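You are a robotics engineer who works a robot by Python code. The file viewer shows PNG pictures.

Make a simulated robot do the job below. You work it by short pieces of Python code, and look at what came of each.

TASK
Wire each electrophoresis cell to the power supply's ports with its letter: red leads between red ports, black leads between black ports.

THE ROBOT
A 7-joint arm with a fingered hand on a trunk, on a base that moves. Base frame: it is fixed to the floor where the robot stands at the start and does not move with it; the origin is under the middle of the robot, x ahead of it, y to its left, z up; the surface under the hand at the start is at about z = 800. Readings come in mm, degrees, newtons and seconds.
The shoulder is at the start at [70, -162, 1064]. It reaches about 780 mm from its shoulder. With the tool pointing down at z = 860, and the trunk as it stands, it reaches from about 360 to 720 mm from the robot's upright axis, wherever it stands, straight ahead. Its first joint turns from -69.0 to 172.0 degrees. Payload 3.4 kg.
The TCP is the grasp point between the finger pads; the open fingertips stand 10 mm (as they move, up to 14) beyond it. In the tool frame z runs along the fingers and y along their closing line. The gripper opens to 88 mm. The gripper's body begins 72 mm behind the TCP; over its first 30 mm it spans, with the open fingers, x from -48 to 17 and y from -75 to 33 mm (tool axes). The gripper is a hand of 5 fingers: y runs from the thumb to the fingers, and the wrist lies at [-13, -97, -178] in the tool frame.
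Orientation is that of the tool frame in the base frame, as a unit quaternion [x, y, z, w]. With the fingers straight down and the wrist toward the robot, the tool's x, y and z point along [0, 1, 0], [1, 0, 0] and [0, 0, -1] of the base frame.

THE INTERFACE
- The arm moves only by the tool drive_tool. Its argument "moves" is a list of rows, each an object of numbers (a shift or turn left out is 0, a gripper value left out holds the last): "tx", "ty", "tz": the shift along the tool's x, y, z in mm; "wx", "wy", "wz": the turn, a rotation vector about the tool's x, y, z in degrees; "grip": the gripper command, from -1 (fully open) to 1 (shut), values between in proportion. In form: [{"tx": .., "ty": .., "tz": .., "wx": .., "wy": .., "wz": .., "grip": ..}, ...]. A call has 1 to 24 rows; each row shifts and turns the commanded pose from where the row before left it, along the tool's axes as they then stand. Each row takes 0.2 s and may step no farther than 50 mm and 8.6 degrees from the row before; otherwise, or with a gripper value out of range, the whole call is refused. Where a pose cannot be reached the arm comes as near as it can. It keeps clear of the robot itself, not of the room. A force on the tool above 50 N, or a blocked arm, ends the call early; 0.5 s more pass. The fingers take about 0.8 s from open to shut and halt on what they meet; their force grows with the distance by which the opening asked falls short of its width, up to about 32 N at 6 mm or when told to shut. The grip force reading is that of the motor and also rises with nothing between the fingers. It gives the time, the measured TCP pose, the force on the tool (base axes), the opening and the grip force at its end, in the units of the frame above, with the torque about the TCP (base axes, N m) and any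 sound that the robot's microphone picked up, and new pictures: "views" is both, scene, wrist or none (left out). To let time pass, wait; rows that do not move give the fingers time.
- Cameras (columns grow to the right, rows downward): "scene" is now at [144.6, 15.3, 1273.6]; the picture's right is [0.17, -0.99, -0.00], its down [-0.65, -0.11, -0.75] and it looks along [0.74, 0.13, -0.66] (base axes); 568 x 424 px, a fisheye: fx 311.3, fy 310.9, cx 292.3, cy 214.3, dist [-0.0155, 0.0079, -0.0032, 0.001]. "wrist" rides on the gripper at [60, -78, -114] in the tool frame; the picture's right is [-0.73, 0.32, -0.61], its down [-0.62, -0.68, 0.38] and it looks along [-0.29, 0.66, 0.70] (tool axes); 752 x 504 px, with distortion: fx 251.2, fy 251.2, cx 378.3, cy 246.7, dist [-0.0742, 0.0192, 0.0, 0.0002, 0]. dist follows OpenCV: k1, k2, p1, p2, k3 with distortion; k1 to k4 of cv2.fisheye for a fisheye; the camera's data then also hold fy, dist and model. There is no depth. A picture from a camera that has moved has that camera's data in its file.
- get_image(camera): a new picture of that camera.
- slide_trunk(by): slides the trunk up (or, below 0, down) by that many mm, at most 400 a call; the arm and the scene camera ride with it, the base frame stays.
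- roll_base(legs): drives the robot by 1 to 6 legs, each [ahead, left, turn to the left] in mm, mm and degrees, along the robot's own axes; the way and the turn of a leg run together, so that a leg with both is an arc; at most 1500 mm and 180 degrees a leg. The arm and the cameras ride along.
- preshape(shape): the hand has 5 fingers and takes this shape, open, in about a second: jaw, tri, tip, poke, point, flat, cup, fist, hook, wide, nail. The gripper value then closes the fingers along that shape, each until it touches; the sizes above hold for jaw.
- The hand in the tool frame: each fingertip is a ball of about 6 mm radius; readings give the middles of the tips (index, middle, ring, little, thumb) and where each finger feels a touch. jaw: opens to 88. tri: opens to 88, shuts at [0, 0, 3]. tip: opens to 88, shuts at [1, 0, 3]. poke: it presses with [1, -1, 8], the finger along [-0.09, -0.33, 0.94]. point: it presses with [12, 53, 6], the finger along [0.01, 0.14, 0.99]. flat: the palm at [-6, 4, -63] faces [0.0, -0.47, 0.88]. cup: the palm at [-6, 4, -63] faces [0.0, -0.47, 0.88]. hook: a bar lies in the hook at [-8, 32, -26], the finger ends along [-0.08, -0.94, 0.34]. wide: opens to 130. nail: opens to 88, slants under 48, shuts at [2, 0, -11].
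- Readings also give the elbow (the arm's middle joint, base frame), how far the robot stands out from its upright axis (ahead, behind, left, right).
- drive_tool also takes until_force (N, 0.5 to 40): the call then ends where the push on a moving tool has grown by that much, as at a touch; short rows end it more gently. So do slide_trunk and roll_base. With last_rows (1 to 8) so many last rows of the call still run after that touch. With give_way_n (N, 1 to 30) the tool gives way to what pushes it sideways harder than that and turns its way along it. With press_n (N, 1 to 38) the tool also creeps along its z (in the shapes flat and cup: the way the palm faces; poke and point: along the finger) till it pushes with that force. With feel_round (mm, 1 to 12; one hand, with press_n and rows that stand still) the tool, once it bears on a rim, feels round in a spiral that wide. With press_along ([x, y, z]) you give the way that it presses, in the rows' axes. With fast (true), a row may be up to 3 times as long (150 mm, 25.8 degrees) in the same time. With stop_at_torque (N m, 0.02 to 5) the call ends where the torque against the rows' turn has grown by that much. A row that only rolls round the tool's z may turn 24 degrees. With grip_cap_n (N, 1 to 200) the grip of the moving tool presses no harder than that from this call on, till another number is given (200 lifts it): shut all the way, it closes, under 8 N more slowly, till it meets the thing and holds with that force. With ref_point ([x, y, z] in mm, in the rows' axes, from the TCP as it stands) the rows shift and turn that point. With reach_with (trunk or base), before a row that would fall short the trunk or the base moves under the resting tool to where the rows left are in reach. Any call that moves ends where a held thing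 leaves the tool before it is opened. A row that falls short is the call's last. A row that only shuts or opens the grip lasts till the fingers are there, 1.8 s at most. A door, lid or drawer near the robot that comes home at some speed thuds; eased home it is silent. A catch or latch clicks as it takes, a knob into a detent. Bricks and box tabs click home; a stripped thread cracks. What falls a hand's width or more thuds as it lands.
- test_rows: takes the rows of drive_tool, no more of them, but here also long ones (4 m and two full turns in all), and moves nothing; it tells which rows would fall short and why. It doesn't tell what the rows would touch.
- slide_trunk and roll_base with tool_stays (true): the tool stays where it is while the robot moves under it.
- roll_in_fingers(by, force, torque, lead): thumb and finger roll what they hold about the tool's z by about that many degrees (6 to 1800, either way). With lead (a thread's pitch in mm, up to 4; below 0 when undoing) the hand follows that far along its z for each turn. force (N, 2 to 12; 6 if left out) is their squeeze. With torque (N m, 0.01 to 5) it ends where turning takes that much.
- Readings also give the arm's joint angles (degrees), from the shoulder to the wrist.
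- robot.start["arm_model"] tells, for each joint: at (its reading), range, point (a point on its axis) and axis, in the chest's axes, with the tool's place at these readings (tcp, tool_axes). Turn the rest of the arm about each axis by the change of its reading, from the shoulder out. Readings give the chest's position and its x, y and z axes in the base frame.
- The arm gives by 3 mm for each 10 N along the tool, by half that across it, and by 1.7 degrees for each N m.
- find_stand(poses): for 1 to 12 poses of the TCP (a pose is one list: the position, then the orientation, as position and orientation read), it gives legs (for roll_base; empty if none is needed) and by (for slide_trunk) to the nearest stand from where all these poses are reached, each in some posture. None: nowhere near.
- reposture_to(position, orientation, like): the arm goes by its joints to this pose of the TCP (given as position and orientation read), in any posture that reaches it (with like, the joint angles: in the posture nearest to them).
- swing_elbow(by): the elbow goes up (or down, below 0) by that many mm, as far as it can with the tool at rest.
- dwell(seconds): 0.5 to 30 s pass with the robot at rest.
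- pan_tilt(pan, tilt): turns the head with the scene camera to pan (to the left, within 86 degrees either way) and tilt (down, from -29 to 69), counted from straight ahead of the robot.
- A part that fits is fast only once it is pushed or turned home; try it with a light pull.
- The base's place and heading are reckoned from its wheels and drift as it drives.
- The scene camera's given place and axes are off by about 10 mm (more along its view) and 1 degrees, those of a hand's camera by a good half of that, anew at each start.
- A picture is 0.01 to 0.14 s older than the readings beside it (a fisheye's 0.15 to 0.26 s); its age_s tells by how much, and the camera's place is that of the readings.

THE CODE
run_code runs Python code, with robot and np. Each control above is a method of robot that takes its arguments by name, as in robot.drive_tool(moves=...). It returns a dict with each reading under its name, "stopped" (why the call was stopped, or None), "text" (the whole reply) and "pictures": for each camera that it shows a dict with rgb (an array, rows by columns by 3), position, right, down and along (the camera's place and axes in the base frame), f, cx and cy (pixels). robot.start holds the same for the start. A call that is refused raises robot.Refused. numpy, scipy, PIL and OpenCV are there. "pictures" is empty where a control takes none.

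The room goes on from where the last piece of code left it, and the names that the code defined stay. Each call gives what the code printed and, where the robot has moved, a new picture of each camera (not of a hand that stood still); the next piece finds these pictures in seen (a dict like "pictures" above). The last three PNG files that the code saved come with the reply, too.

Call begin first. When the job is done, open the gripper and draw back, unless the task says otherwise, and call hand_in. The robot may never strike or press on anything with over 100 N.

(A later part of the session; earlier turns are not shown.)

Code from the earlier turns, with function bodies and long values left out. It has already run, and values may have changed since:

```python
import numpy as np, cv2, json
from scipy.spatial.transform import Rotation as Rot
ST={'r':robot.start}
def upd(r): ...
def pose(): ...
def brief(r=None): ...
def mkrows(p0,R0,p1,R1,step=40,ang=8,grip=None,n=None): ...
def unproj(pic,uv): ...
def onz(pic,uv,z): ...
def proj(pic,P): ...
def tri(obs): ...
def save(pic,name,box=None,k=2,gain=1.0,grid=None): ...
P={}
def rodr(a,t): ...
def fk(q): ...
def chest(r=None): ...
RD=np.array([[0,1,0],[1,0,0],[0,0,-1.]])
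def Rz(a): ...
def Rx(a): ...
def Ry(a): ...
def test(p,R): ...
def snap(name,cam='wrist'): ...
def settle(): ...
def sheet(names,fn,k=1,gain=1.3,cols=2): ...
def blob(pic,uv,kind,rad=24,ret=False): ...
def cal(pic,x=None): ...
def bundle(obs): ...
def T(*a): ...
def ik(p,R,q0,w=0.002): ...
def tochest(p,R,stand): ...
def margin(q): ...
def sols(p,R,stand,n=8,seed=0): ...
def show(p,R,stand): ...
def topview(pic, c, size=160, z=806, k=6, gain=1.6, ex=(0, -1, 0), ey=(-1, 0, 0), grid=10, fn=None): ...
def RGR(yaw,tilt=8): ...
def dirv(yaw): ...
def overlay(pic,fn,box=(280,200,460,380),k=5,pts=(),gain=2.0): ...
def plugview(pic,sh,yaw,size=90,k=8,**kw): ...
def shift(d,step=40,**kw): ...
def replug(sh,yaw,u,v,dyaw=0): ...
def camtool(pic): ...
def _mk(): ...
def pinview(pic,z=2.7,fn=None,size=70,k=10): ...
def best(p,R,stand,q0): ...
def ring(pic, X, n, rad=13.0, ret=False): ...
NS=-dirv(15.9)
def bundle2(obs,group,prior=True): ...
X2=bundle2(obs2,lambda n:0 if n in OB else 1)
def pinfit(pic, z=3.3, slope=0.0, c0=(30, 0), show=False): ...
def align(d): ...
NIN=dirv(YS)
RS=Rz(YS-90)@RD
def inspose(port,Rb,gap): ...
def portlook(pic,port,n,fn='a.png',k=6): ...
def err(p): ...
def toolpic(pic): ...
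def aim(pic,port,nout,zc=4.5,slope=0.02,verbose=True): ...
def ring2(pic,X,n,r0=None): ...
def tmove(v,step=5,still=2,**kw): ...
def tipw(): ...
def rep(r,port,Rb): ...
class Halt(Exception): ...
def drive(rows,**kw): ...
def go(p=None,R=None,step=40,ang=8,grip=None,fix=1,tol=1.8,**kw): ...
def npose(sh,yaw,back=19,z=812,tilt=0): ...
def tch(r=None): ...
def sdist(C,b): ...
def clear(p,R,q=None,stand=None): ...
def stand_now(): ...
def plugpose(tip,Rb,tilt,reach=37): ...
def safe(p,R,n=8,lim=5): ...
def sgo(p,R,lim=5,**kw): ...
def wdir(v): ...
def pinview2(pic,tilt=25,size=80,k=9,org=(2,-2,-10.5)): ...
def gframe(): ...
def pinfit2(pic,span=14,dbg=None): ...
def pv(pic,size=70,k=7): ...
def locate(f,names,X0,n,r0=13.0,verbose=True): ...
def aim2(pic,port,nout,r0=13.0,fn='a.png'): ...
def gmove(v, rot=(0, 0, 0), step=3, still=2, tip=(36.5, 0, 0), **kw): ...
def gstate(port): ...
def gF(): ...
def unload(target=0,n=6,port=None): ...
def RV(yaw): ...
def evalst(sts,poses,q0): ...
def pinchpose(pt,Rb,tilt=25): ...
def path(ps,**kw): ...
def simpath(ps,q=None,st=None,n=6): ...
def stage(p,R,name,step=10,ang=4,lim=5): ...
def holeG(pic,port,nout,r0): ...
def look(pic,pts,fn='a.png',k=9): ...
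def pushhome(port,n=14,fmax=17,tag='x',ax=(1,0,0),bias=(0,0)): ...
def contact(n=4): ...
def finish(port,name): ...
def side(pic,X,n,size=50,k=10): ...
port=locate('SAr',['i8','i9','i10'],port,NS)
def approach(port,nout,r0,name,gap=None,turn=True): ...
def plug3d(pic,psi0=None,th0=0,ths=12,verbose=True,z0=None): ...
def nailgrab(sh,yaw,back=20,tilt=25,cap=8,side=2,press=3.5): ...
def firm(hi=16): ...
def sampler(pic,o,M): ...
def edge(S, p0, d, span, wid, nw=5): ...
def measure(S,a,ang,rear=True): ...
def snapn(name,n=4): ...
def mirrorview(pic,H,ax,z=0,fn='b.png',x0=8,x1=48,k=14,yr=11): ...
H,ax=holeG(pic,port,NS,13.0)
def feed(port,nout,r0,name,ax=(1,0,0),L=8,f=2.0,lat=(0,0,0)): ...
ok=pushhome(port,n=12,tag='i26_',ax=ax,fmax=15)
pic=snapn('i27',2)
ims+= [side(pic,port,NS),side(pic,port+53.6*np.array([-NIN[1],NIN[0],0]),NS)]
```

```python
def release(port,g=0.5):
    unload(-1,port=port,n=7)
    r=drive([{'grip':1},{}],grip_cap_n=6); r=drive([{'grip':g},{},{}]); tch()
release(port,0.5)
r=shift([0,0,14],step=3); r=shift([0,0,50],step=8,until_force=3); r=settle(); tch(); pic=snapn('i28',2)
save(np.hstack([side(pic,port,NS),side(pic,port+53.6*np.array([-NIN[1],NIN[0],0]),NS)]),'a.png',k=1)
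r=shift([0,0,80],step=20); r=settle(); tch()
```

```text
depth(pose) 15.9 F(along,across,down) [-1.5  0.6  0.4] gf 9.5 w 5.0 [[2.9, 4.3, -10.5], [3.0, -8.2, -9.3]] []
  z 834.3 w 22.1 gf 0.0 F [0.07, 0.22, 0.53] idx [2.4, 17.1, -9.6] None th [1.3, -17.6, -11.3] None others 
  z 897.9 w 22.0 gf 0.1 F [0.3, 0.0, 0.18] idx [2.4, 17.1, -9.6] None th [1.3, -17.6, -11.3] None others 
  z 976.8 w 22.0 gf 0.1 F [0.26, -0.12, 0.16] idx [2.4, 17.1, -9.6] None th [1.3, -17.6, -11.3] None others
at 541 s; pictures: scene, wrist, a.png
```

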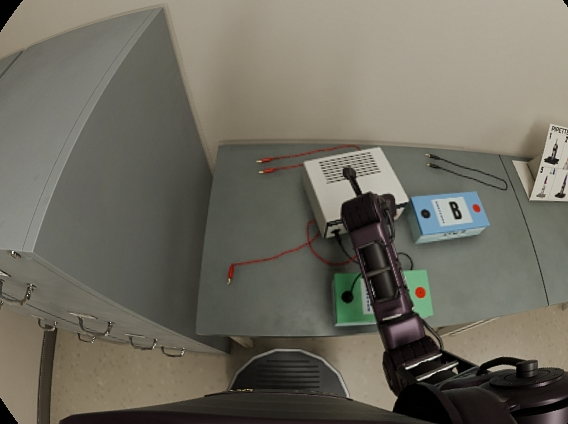

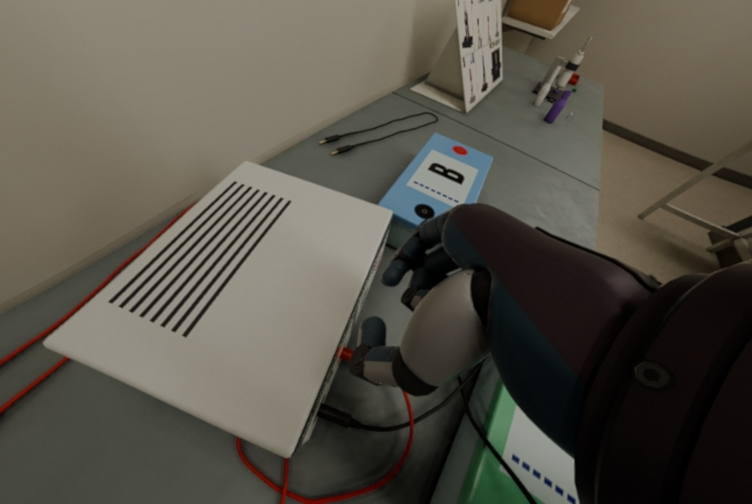

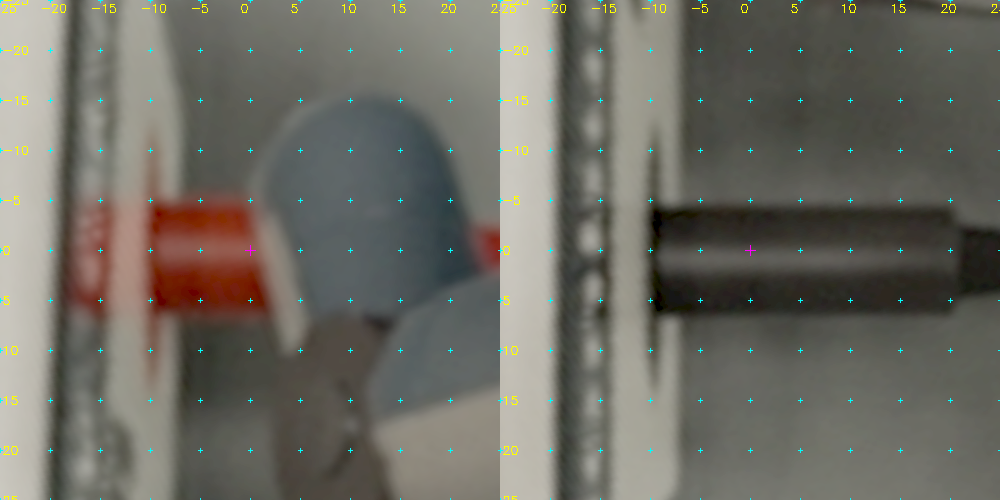

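```python
snap('j0'); snap('js0','scene')
save(np.hstack([topview(P['i7'],(655,150),160,k=4.5),topview(P['h4'],(655,150),160,k=4.5)]),'a.png',k=1)
save(np.hstack([topview(P['c3'],(690,-400),160,k=4.5),topview(P['c4'],(690,-400),160,k=4.5)]),'b.png',k=1)
```

```text
at 541 s; pictures: a.png, b.png
```

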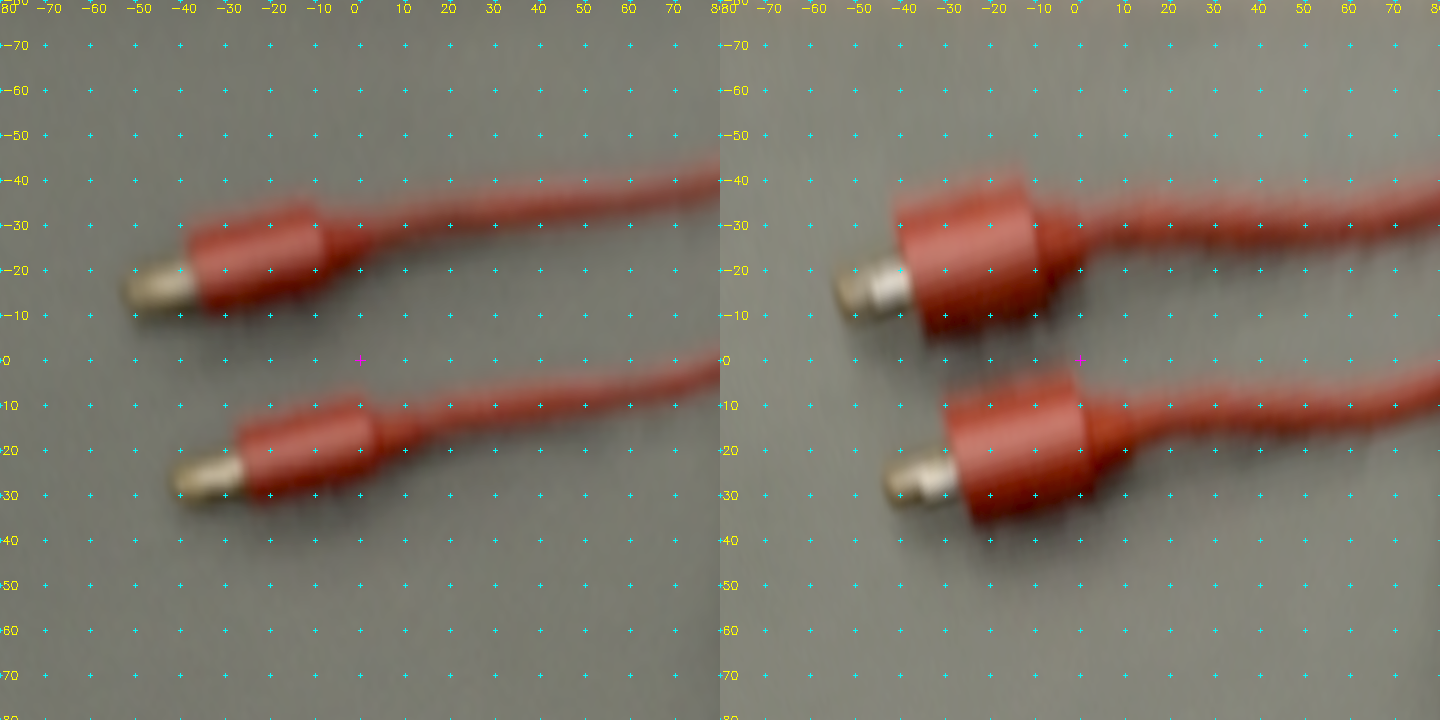

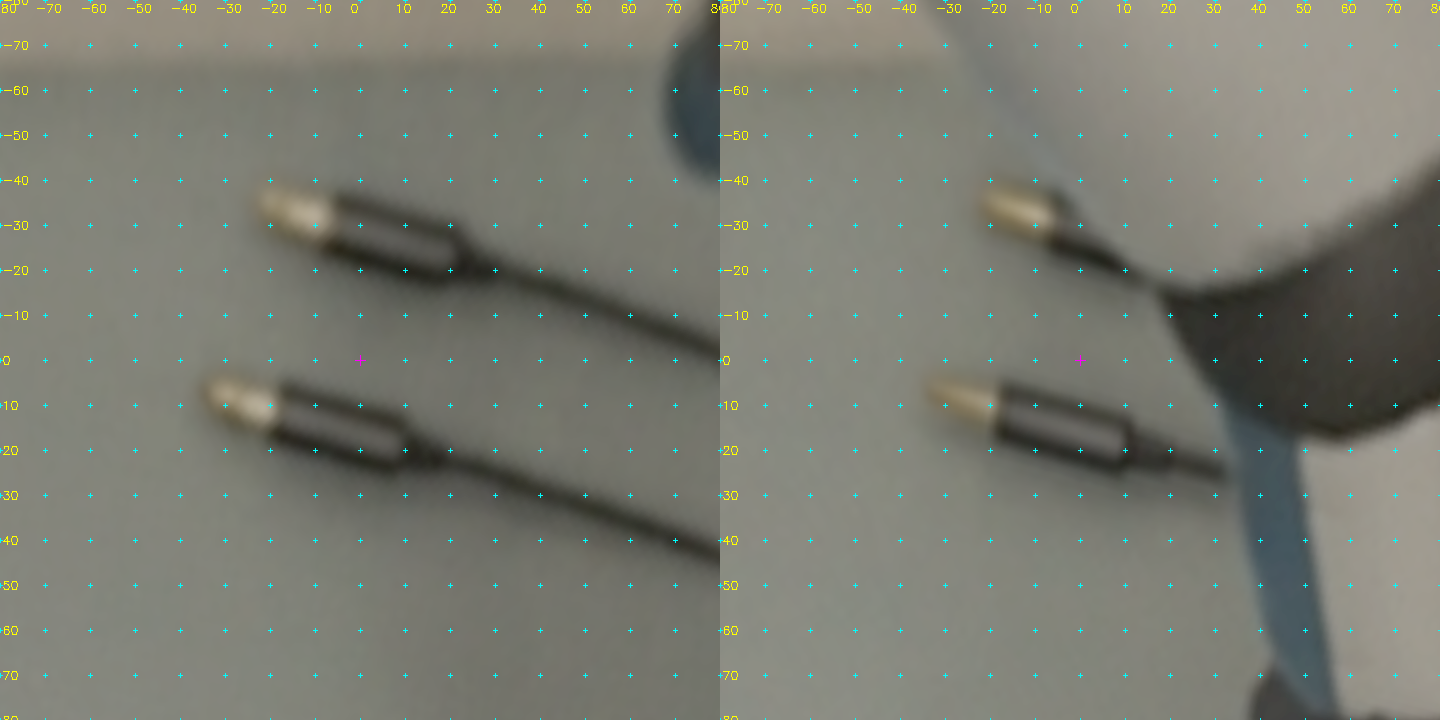

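```python
PLUGS={'R2a':((674,187,806.2),104),'R2b':((631,176,806.2),104),'K2a':((721,-394,806.2),74),'K2b':((679,-381,806.2),74)}
for k,(s_,y_) in PLUGS.items():
    for tilt in (25,20,15):
        print(k,tilt,clear(*npose(np.array(s_,float),y_,back=21,z=806.5,tilt=tilt)))
for f in ('SBr','SBk'):
  for roll in (5,0,-8,-15):
    print(f,roll,[clear(*plugpose(X2[f]-gap*NIN,RS@Rx(roll),25)) for gap in (28,10,-17)])
qn=np.array([20,10,-40,80,0,-30,60.])
evalst([(-30,100,0,1200),(-30,150,0,1100),(-60,100,0,1150)],[npose(np.array(PLUGS[k][0],float),104,back=21,z=806.5,tilt=25) for k in ('R2a','R2b')],qn)
```

```text
R2a 25 {'PS': (7, 21), 'table': (1, 13), 'wall': (26, 11)}
R2a 20 {'PS': (16, 21), 'table': (1, 13), 'wall': (27, 11)}
R2a 15 {'PS': (26, 21), 'table': (2, 13), 'wall': (29, 11)}
R2b 25 {'PS': (-13, 20), 'table': (1, 13)}
R2b 20 {'PS': (-2, 20), 'table': (1, 13)}
R2b 15 {'PS': (10, 20), 'table': (2, 13)}
K2a 25 {'table': (1, 13), 'wall': (-1, 1)}
K2a 20 {'table': (1, 13), 'wall': (-2, 1)}
K2a 15 {'table': (2, 13), 'wall': (-2, 1)}
K2b 25 {'table': (1, 13)}
K2b 20 {'table': (1, 13)}
K2b 15 {'table': (2, 13)}
SBr 5 [{'B': (-4, 1)}, {'B': (-1, 1)}, {'PS': (16, 13), 'B': (3, 1)}]
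SBr 0 [{'B': (-2, 1)}, {'B': (0, 1)}, {'PS': (16, 13), 'B': (5, 1)}]
SBr -8 [{'A': (24, 19), 'B': (1, 1)}, {'B': (4, 1)}, {'PS': (16, 13), 'B': (8, 1)}]
SBr -15 [{'A': (17, 19), 'B': (5, 1)}, {'A': (30, 20), 'B': (8, 1)}, {'PS': (14, 22), 'B': (12, 1)}]
SBk 5 [{'A': (23, 15)}, {}, {'PS': (16, 13)}]
SBk 0 [{'A': (22, 15)}, {}, {'PS': (16, 13)}]
SBk -8 [{'A': (17, 19), 'Akplug': (28, 21)}, {'A': (27, 19)}, {'PS': (16, 13)}]
SBk -15 [{'A': (9, 19), 'table': (30, 13), 'Akplug': (10, 21)}, {'A': (19, 19), 'table': (30, 13), 'Akplug': (22, 21)}, {'PS': (14, 22), 'table': (30, 13)}]
(-30, 100, 0, 1200)
     (-53, [62, -8, -45, 12, 68, -31, -8], {'PS': (7, 21), 'wall': (26, 11)})
     (-16, [61, -7, -56, 12, 81, -32, -10], {'PS': (-13, 20)})
(-30, 150, 0, 1100)
     (-15, [71, -4, -45, 12, 73, -44, -9], {'PS': (-4, 31), 'wall': (26, 11)})
     (32, [61, 10, -53, 46, 64, -49, 15], {'PS': (-13, 20), 'Akplug': (22, 38)})
(-60, 100, 0, 1150)
     (-61, [66, -8, -39, 12, 61, -35, -5], {'PS': (7, 21), 'wall': (26, 11)})
     (-23, [66, -7, -50, 12, 73, -37, -7], {'PS': (-13, 20)})
at 541 s; pictures: none, as the robot has not moved
```

```python
sc=cal(P['js0']); print(onz(sc,[(232,265),(229,283)],806),'R2 apex',onz(sc,(355,146),802),'K2 apex',onz(sc,(506,185),802))
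print('leg',onz(cal(P['is0']),[(256,315)],0))
ps=[pinchpose([350,60,1020],Rz(70-90)@RD),pinchpose([340,170,1000],Rz(125-90)@RD)]
simpath(ps); r=path(ps,step=30,ang=7)
r=upd(robot.swing_elbow(by=120)); print(r['joint angles'],r['elbow'])
r=upd(robot.slide_trunk(by=-180,tool_stays=True)); brief(); print(r['chest position'],r['joint angles'],r['elbow'])
pic=snap('j1'); topview(pic,(320,220),240,k=4,fn='a.png')
```

```text
[[324.6 245.9 806. ]
 [273.9 250.  806. ]] R2 apex [ 753.5 -126.7  802. ] K2 apex [ 611.6 -705.7  802. ]
leg [186.3 312.    0. ]
   [ 352.8   61.8 1009.6] [9, 20, -36, 115, -1, -72, 71] margin 2 {}
   [340.1 173.3 989.6] [31, 20, -55, 92, 47, -52, 22] margin 13 {}
at [352.0, 61.2, 1008.9] q [8.0, 19.0, -35.0, 115.0, -1.0, -72.0, 70.0] clear {}
at [341.3, 174.9, 990.7] q [31.0, 21.0, -56.0, 93.0, 47.0, -52.0, 23.0] clear {}
[65.2, 25.7, -106.7, 93.1, 43.0, -23.9, 65.9] [229.2, -170.9, 1267.2]
t 550.9 pos [340.3, 173.7, 990.8] q [0.452, 0.865, 0.102, -0.193] F [-1.1, -0.2, -0.7] T [0.0, -0.01, 0.01] w 22.0 gf 0.0 stop None
[-100.4, 99.3, 1214.5] [90.1, 31.3, -104.0, 113.3, 63.5, -36.8, 68.2] [244.3, -201.3, 1205.6]
at 551 s; pictures: scene, wrist, a.png
```

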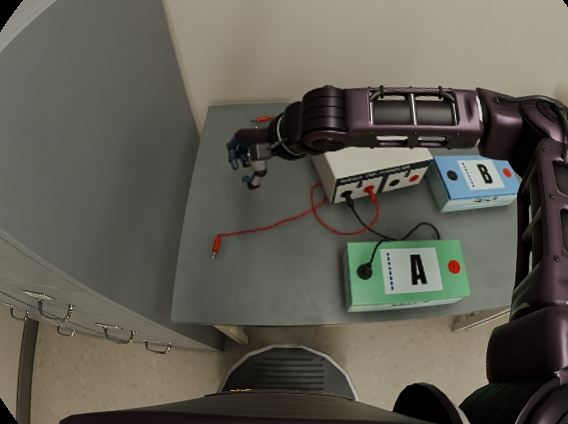

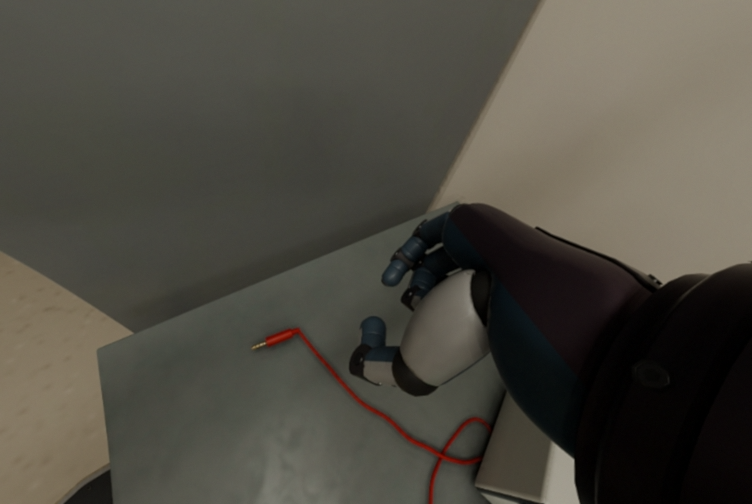

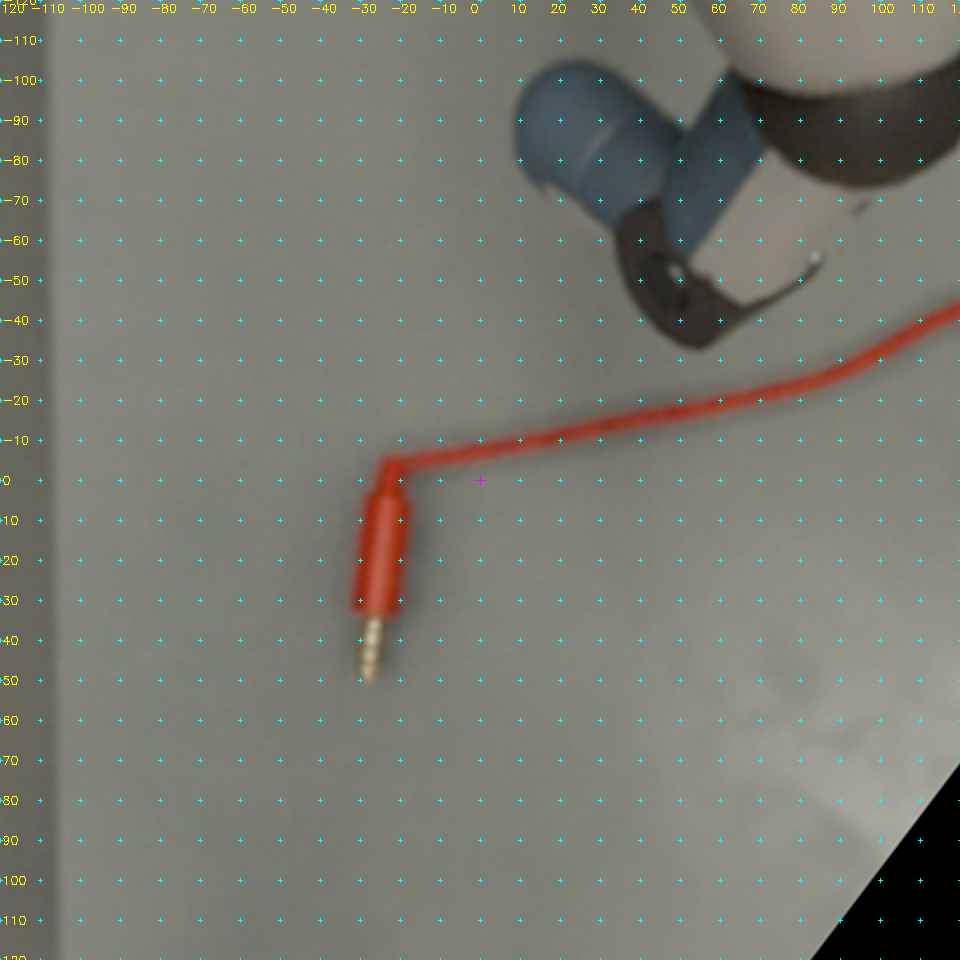

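```python
import inspect
r=settle(); brief()
sh=np.array([286.5,246.3,806.2]); yaw=173
pic=snap('c0'); sc=snap('c0s','scene')
save(sc,'s.png',k=2,gain=1.3); save(pic,'w.png',k=1.5,gain=1.4); plugview(pic,sh,yaw,fn='a.png')
p,R=npose(sh,yaw,back=21,z=830,tilt=25); simpath([(p+[0,0,60],R),(p,R)])
```

```text
t 551.3 pos [340.3, 173.7, 990.3] q [0.452, 0.865, 0.102, -0.193] F [0.5, -0.9, -0.4] T [-0.04, -0.01, -0.03] w 22.0 gf 0.0 stop None
   [304.5 244.1 879.2] [69, 9, -94, 74, 111, -51, -25] margin 30 {}
   [304.5 244.1 819.2] [62, 6, -94, 63, 111, -50, -35] margin 29 {'table': (25, 13)}
at 551 s; pictures: scene, wrist, s.png, w.png, a.png
```

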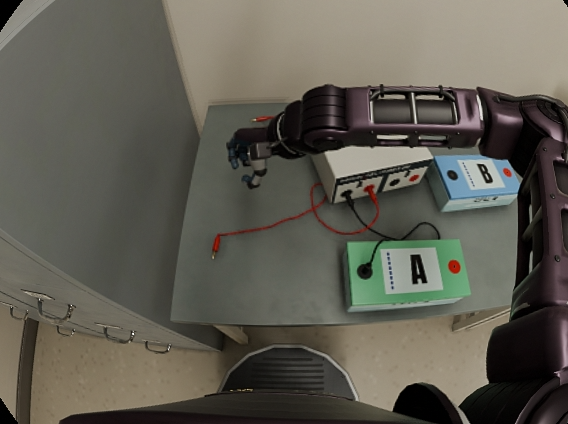

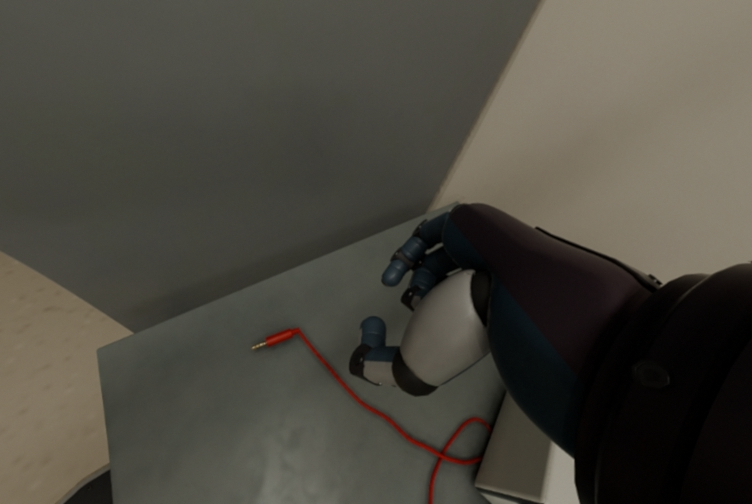

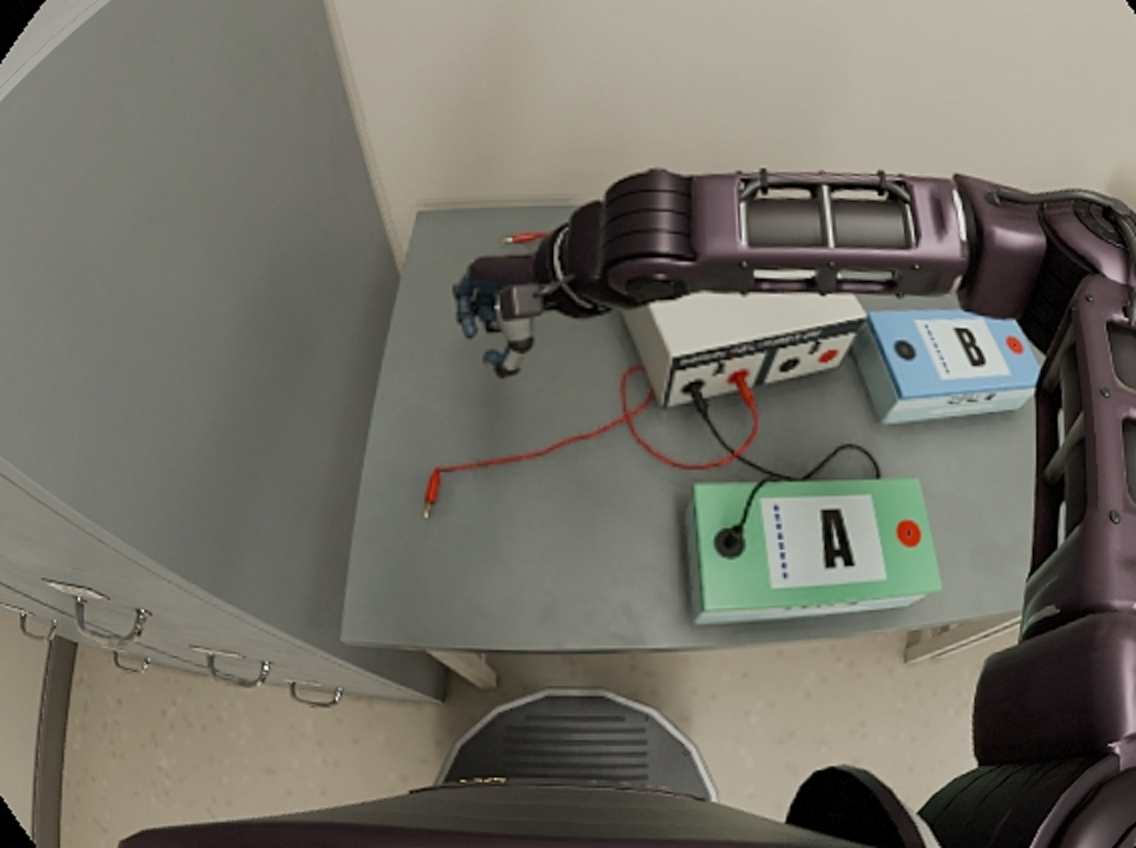

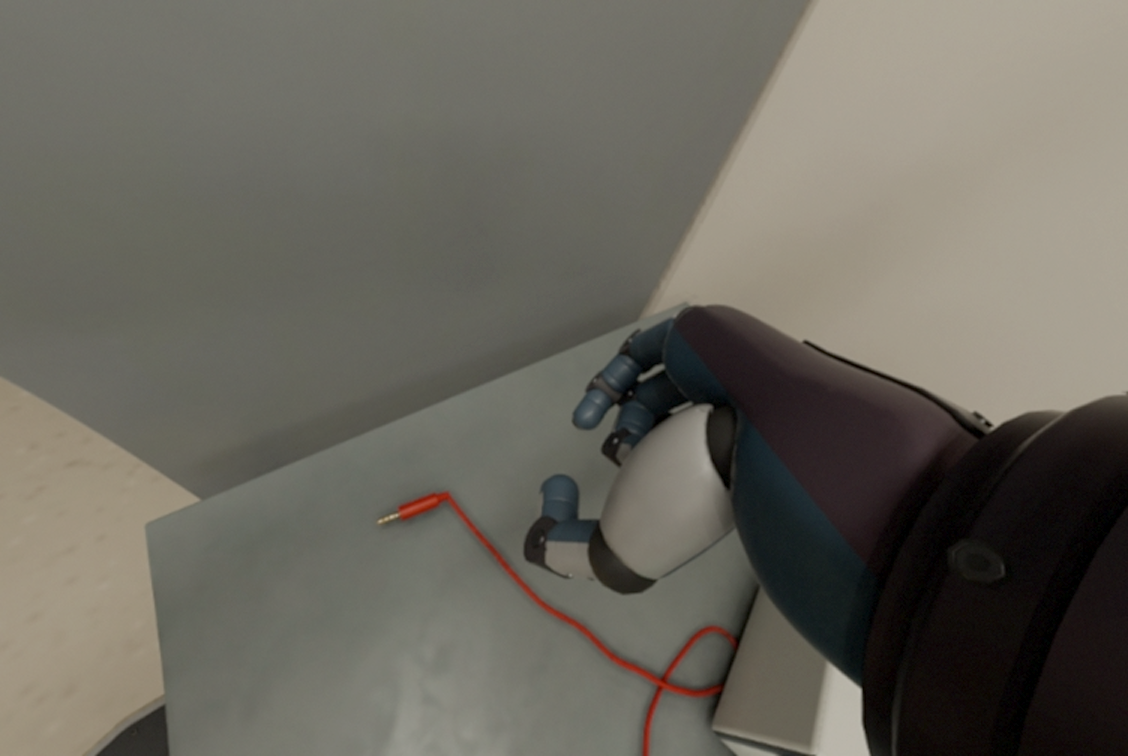

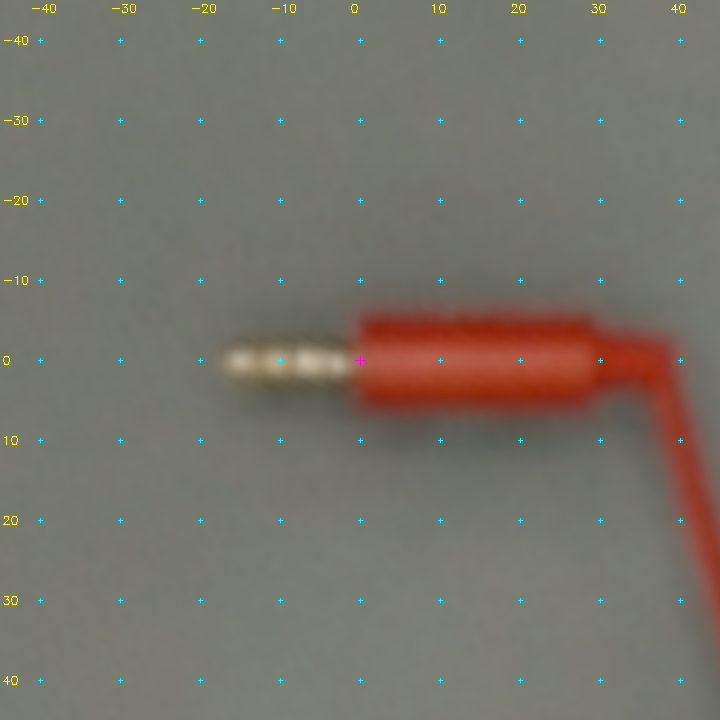

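```python
p,R=npose(sh,yaw,back=21,z=830,tilt=25)
sgo(p+[0,0,60],R); sgo(p,R,step=15); tch()
pic=snap('h0'); plugview(pic,sh,yaw,fn='a.png')
```

```text
at [304.2, 244.7, 879.4] q [71.0, 9.0, -98.0, 74.0, 115.0, -48.0, -27.0] clear {}
at [304.9, 242.7, 819.3] q [63.0, 6.0, -97.0, 64.0, 114.0, -48.0, -36.0] clear {}
  z 819.3 w 22.0 gf 0.1 F [0.3, -0.14, -0.37] idx [2.4, 17.1, -9.6] None th [1.3, -17.6, -11.3] None others
at 555 s; pictures: scene, wrist, a.png
```

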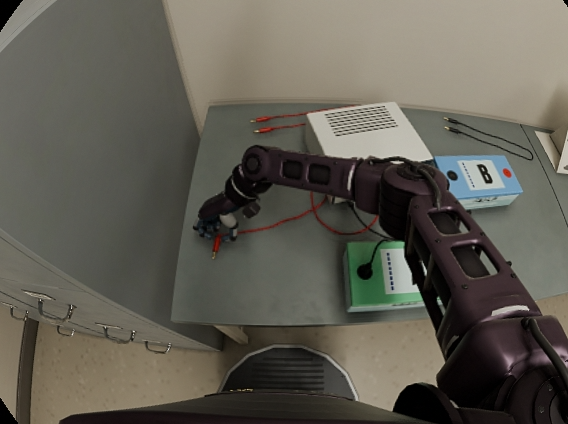

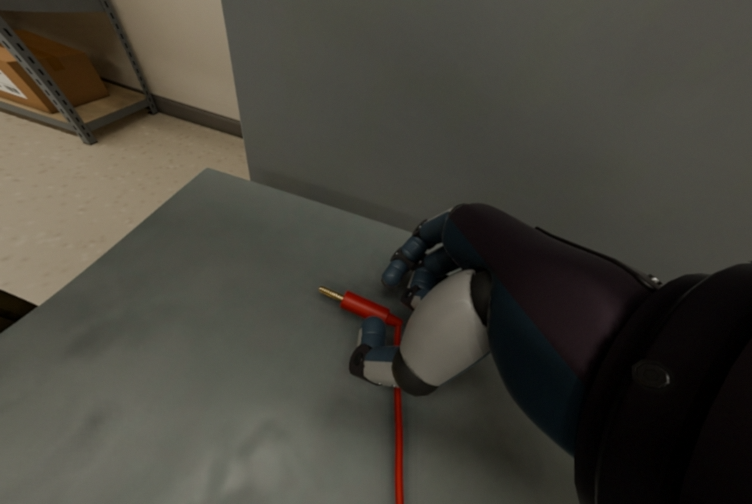

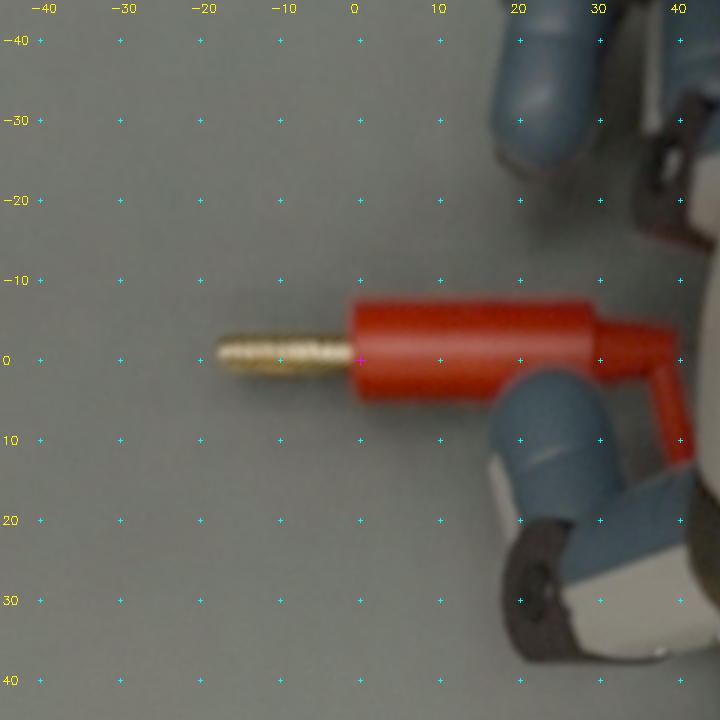

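```python
sh,yaw=replug(sh,yaw,-0.9,-1.1,0)
nailgrab(sh,yaw,back=21); firm(); contact()
pic=snapn('g2'); B,d,q=plug3d(pic); save(np.hstack([pv(P['g0']),pv(pic)]),'a.png',k=1)
```

```text
z 805.5 w 22.0 gf 0.1 F [-0.05, -0.25, -0.04] idx [2.4, 17.1, -9.6] None th [1.3, -17.6, -11.3] None others 
  [stop] stopped in row 8: the force on the tool changed by as much as was asked; the commanded pose now lies on the row's line, as far along as the tool got
  z 796.3 w 22.0 gf 0.0 F [-0.2, 0.3, 0.4] idx [2.4, 17.1, -9.6] [-2.6, 12.8, -5.2] th [1.3, -17.6, -11.3] None others 
  z 796.4 w 22.8 gf 0.1 F [-0.28, -0.01, 2.27] idx [1.7, 17.0, -11.7] [-1.7, 13.0, -6.1] th [2.5, -18.3, -12.5] [-1.3, -18.6, -5.3] others 
  z 794.9 w 9.3 gf 4.9 F [-0.04, -0.42, 2.85] idx [2.8, 7.2, -11.2] [3.5, 5.7, -10.3] th [3.5, -12.4, -11.5] [0.7, -10.5, -9.2] others 
  z 802.3 w 7.0 gf 3.4 F [-0.23, 0.12, -0.23] idx [3.1, 8.2, -9.9] [2.4, 3.7, -10.2] th [2.6, -12.1, -12.2] [3.0, -7.9, -11.0] others 
  z 803.3 w 7.0 gf 3.8 F [-0.22, 0.21, 0.13] idx [3.1, 8.2, -9.9] [3.3, 3.8, -10.0] th [2.6, -12.1, -12.2] [1.9, -8.1, -11.4] others 
  z 803.2 w 5.9 gf 7.8 F [-0.1, -0.01, -0.25] idx [3.1, 8.2, -9.9] [2.9, 4.2, -10.0] th [2.7, -12.7, -10.5] [3.0, -8.3, -10.2] others 
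  contacts G [ 1.   6.  -0.1] [ 1.4 -6.1 -0.3] tips [ 1.3 10.2  0.1] [  0.6 -10.7  -0.3] F [0.3 0.1 0.2] gf 6.9 mid None
  pin base [20.4 -1.9] tip [36.8 -2.6] ang -2.2 wid 4.5
  plug pitch -5.1 yaw -0.7 (fingers 1.6) shoulder 20.8 tip [37.3 -0.9  3.2] pinch [ 0.  -0.4 -0.1]
at 568 s; pictures: scene, wrist, a.png
```

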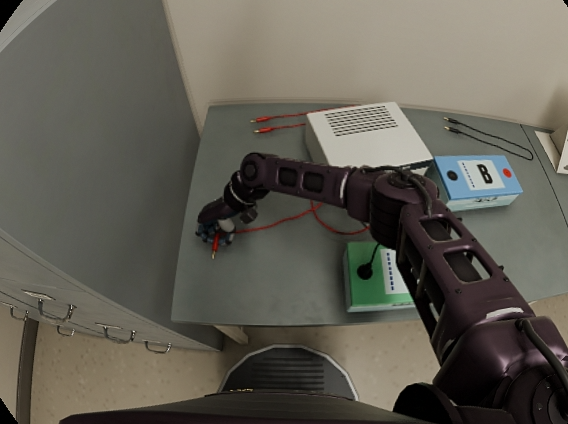

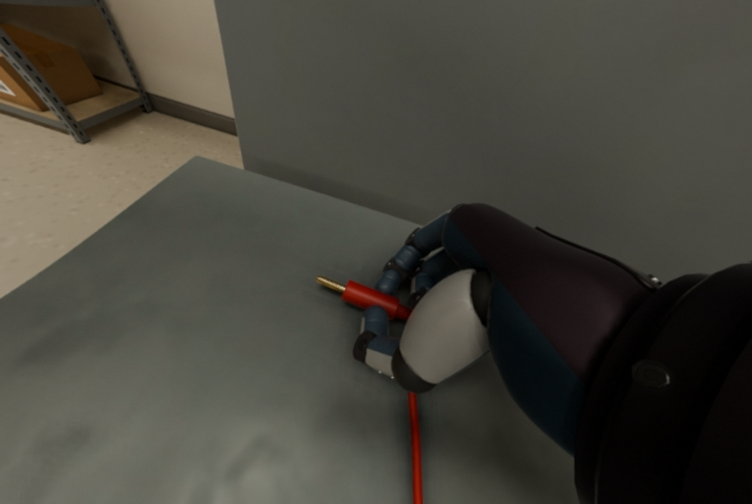

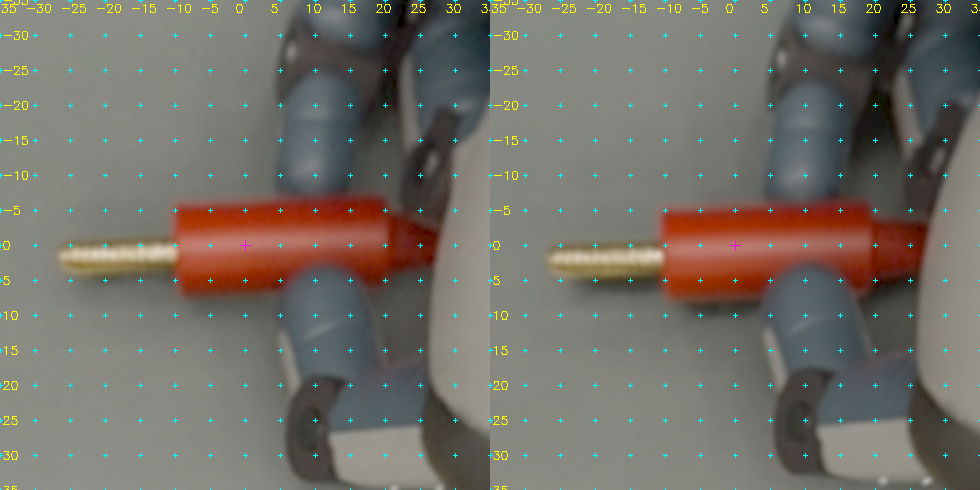

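```python
Rb0=Rz(yaw-90)@RD
from scipy.spatial.transform import Slerp
def slerpR(Ra,Rb,t): return Ra@Rot.from_rotvec(Rot.from_matrix(Ra.T@Rb).as_rotvec()*t).as_matrix()
pp=[pinchpose((320,220,880),Rb0),pinchpose((320,170,940),slerpR(Rb0,RV(0),.5)),pinchpose((320,120,980),RV(0))]
simpath(pp)
print('other stands')
for st in [(-250,100,0,1300),(-250,-30,0,1300),(-200,0,0,1300)]:
    print(st); evalst([st],[pinchpose((320,120,980),RV(0)),pinchpose((320,-100,1000),RV(0)),pinchpose((222,-226,950),RV(0)),pinchpose((222,-226,897),RV(0))],np.array(ST['r']['joint angles']))
```

```text
   [317.6 222.3 869.6] [68, 11, -95, 72, 114, -51, -31] margin 28 {'table': (20, 13)}
   [325.6 171.9 930.9] [76, 28, -98, 117, 46, -46, 10] margin 27 {}
   [330.4 122.  977.4] [63, 39, -101, 136, -14, -61, 8] margin 8 {}
other stands
(-250, 100, 0, 1300)
(-250, 100, 0, 1300)
     (51, [49, 30, -79, 93, -6, -25, -9], {})
     (51, [61, 59, -94, 93, 59, 8, -61], {})
     (50, [45, 75, -91, 88, 35, 31, -44], {})
     (45, [38, 67, -88, 76, 35, 36, -46], {'A': (14, 13)})
(-250, -30, 0, 1300)
(-250, -30, 0, 1300)
     (31, [49, 8, -79, 79, -9, -32, -10], {})
     (45, [47, 44, -74, 99, 7, -17, -20], {})
     (38, [29, 65, -71, 106, 85, 10, -102], {})
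     (49, [27, 59, -74, 95, 63, 15, -83], {'A': (14, 13)})
(-200, 0, 0, 1300)
(-200, 0, 0, 1300)
     (39, [43, 16, -78, 95, -12, -39, -11], {})
     (34, [41, 53, -72, 110, -3, -18, -11], {})
     (33, [22, 74, -71, 111, 73, 17, -92], {})
     (44, [22, 67, -75, 100, 62, 22, -84], {'A': (14, 13)})
at 568 s; pictures: none, as the robot has not moved
```

```python
ims=[]
stage(*pp[0],'m0'); stage(*pp[1],'m1')
r=upd(robot.slide_trunk(by=80,tool_stays=True)); brief(); 
r=upd(robot.roll_base(legs=[[-140,-50,0]],tool_stays=True)); brief(); r=settle(); print(stand_now(),r['joint angles'])
stage(*pp[2],'m2')
save(np.hstack(ims),'a.png',k=1); save(snap('s','scene'),'s.png',k=2,gain=1.3)
```

```text
at [317.5, 221.4, 870.4] q [69.0, 12.0, -95.0, 72.0, 114.0, -51.0, -31.0] clear {}
  z 870.4 w 5.9 gf 7.4 F [-0.73, 0.17, 0.01] idx [3.1, 8.2, -9.9] [3.1, 3.1, -8.8] th [2.7, -12.7, -10.5] [3.8, -8.1, -10.4] others 
  pin base [20.4 -1.8] tip [36.9 -2.6] ang -2.9 wid 4.5
at [327.8, 171.9, 930.9] q [82.0, 27.0, -104.0, 117.0, 45.0, -43.0, 15.0] clear {}
  z 930.9 w 5.7 gf 7.3 F [0.51, -0.27, 0.09] idx [3.1, 8.2, -9.9] [2.2, 3.4, -8.9] th [2.7, -12.7, -10.5] [2.2, -7.8, -9.4] others 
  pin base [20.6 -1.8] tip [36.6 -2.1] ang -1.0 wid 4.1
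t 574.4 pos [326.0, 172.4, 930.3] q [0.034, 0.984, 0.007, 0.174] F [-0.3, 0.0, -1.0] T [-0.02, -0.02, -0.01] w 5.8 gf 7.2 stop None
t 578.1 pos [321.9, 171.2, 929.4] q [0.034, 0.984, 0.007, 0.172] F [0.3, 0.3, -0.4] T [0.0, 0.01, -0.01] w 5.7 gf 7.0 stop None
(-242.7, 49.7, -0.2, 1297.6) [79.2, 4.2, -116.8, 62.9, 97.5, -18.0, -36.7]
at [331.0, 120.1, 975.9] q [56.0, 22.0, -89.0, 91.0, -13.0, -31.0, 5.0] clear {}
  z 975.9 w 5.7 gf 7.1 F [0.19, 0.01, 0.05] idx [3.1, 8.2, -9.9] [3.3, 3.8, -9.3] th [3.0, -10.8, -11.8] [3.1, -6.2, -8.9] others 
  pin base [20.7 -2.1] tip [36.7 -2. ] ang 0.5 wid 3.9
at 583 s; pictures: scene, wrist, a.png, s.png
```

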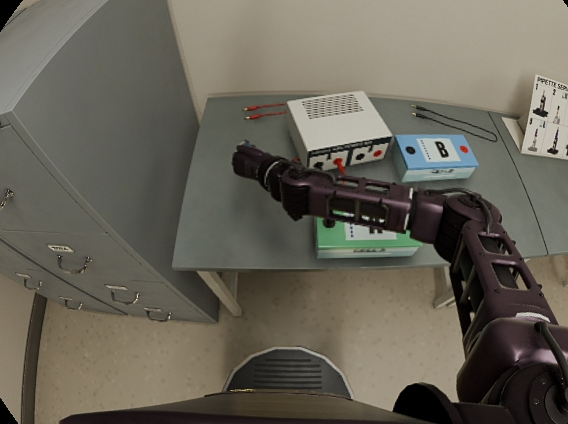

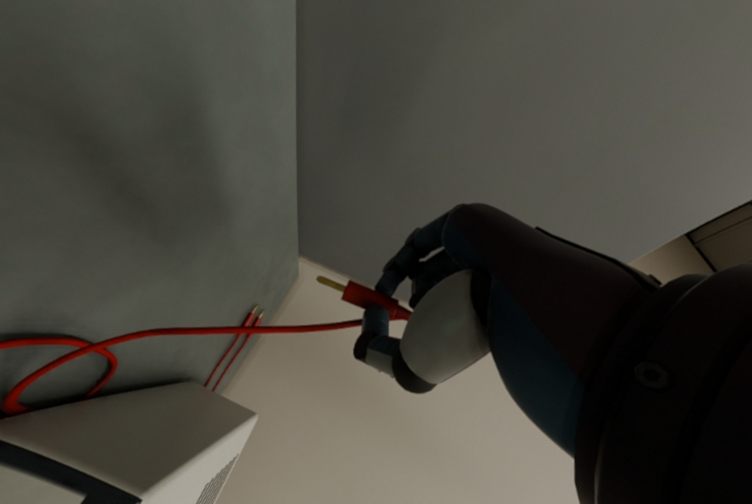

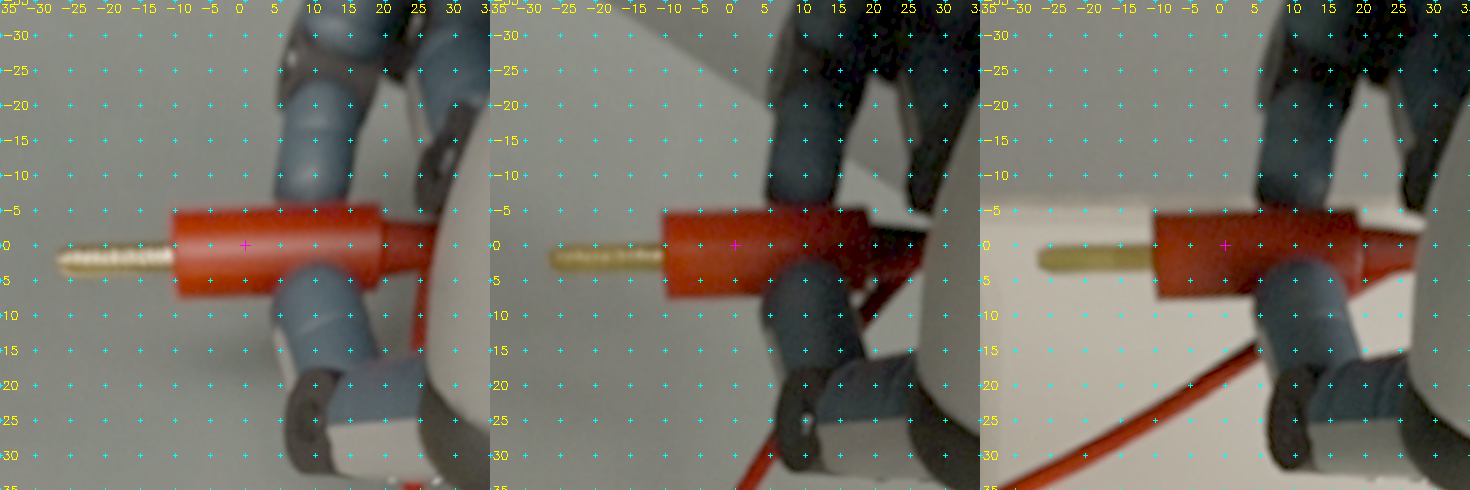

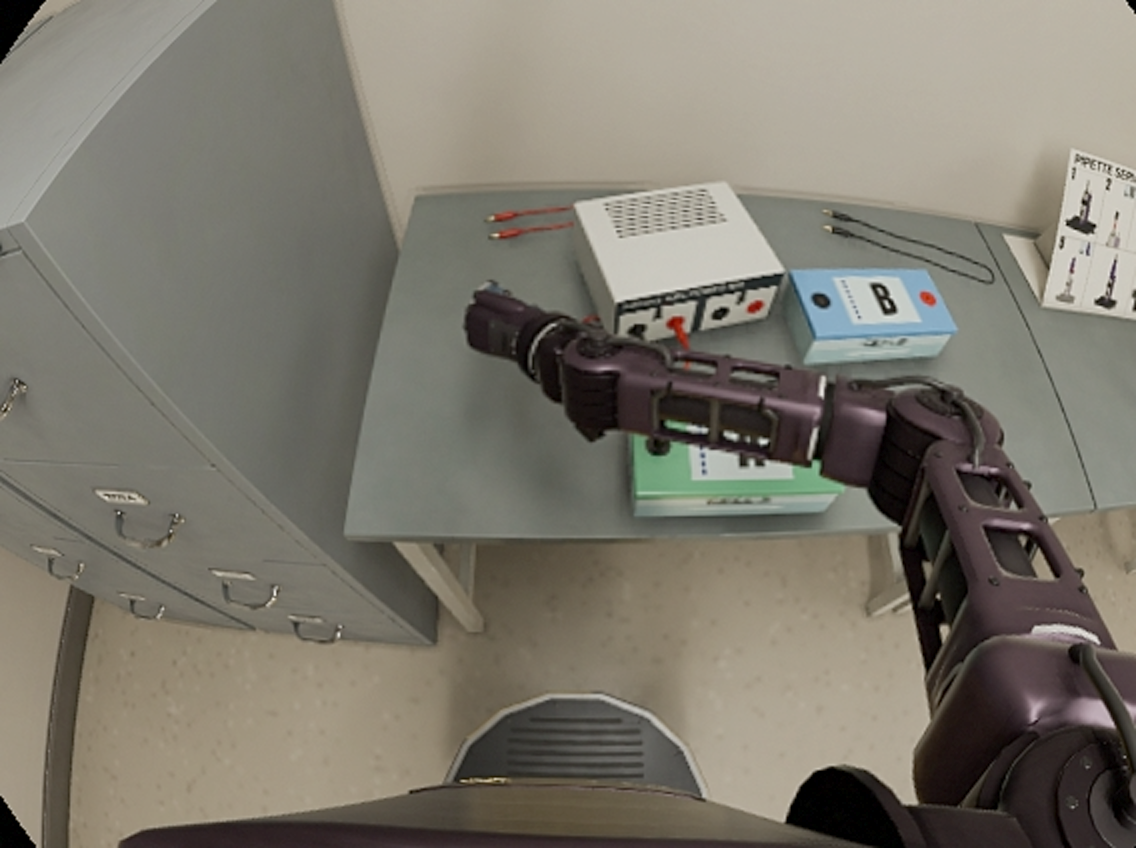

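```python
ims=[]
r=upd(robot.roll_base(legs=[[-8,-80,0]],tool_stays=True)); r=settle(); print(stand_now(),r['joint angles'])
pp=[pinchpose((315,30,1060),RV(0)),pinchpose((310,-90,1090),RV(0))]
simpath(pp)
stage(*pp[0],'m0',step=15); stage(*pp[1],'m1',step=15)
save(np.hstack(ims),'a.png',k=1); save(snap('s','scene'),'s.png',k=2,gain=1.3); sheet(['m0','m1'],'w.png')
```

```text
(-252.7, -32.8, -0.6, 1297.7) [56.9, 8.3, -90.0, 78.2, -11.4, -33.0, 4.7]
   [ 325.4   32.  1057.4] [68, 26, -92, 101, 1, -37, 1] margin 34 {}
   [ 320.4  -88.  1087.4] [73, 47, -94, 111, 7, -26, -1] margin 33 {}
at [325.6, 29.7, 1057.6] q [68.0, 27.0, -91.0, 102.0, 2.0, -37.0, -0.0] clear {}
  z 1057.6 w 5.7 gf 7.3 F [-0.29, -0.16, -0.47] idx [3.1, 8.2, -9.9] [3.2, 3.9, -8.7] th [3.0, -10.8, -11.8] [2.7, -7.4, -10.1] others 
  pin base [20.9 -1.9] tip [36.9 -1.6] ang 1.1 wid 4.0
at [319.3, -87.2, 1086.7] q [73.0, 48.0, -93.0, 112.0, 7.0, -26.0, -1.0] clear {}
  z 1086.7 w 5.7 gf 7.2 F [-0.17, -0.17, -0.52] idx [3.1, 8.2, -9.9] [1.8, 4.9, -8.3] th [3.0, -10.8, -11.8] [2.6, -7.5, -10.0] others 
  pin base [20.7 -1.9] tip [36.9 -1.8] ang 0.4 wid 4.1
at 592 s; pictures: scene, wrist, a.png, s.png, w.png
```

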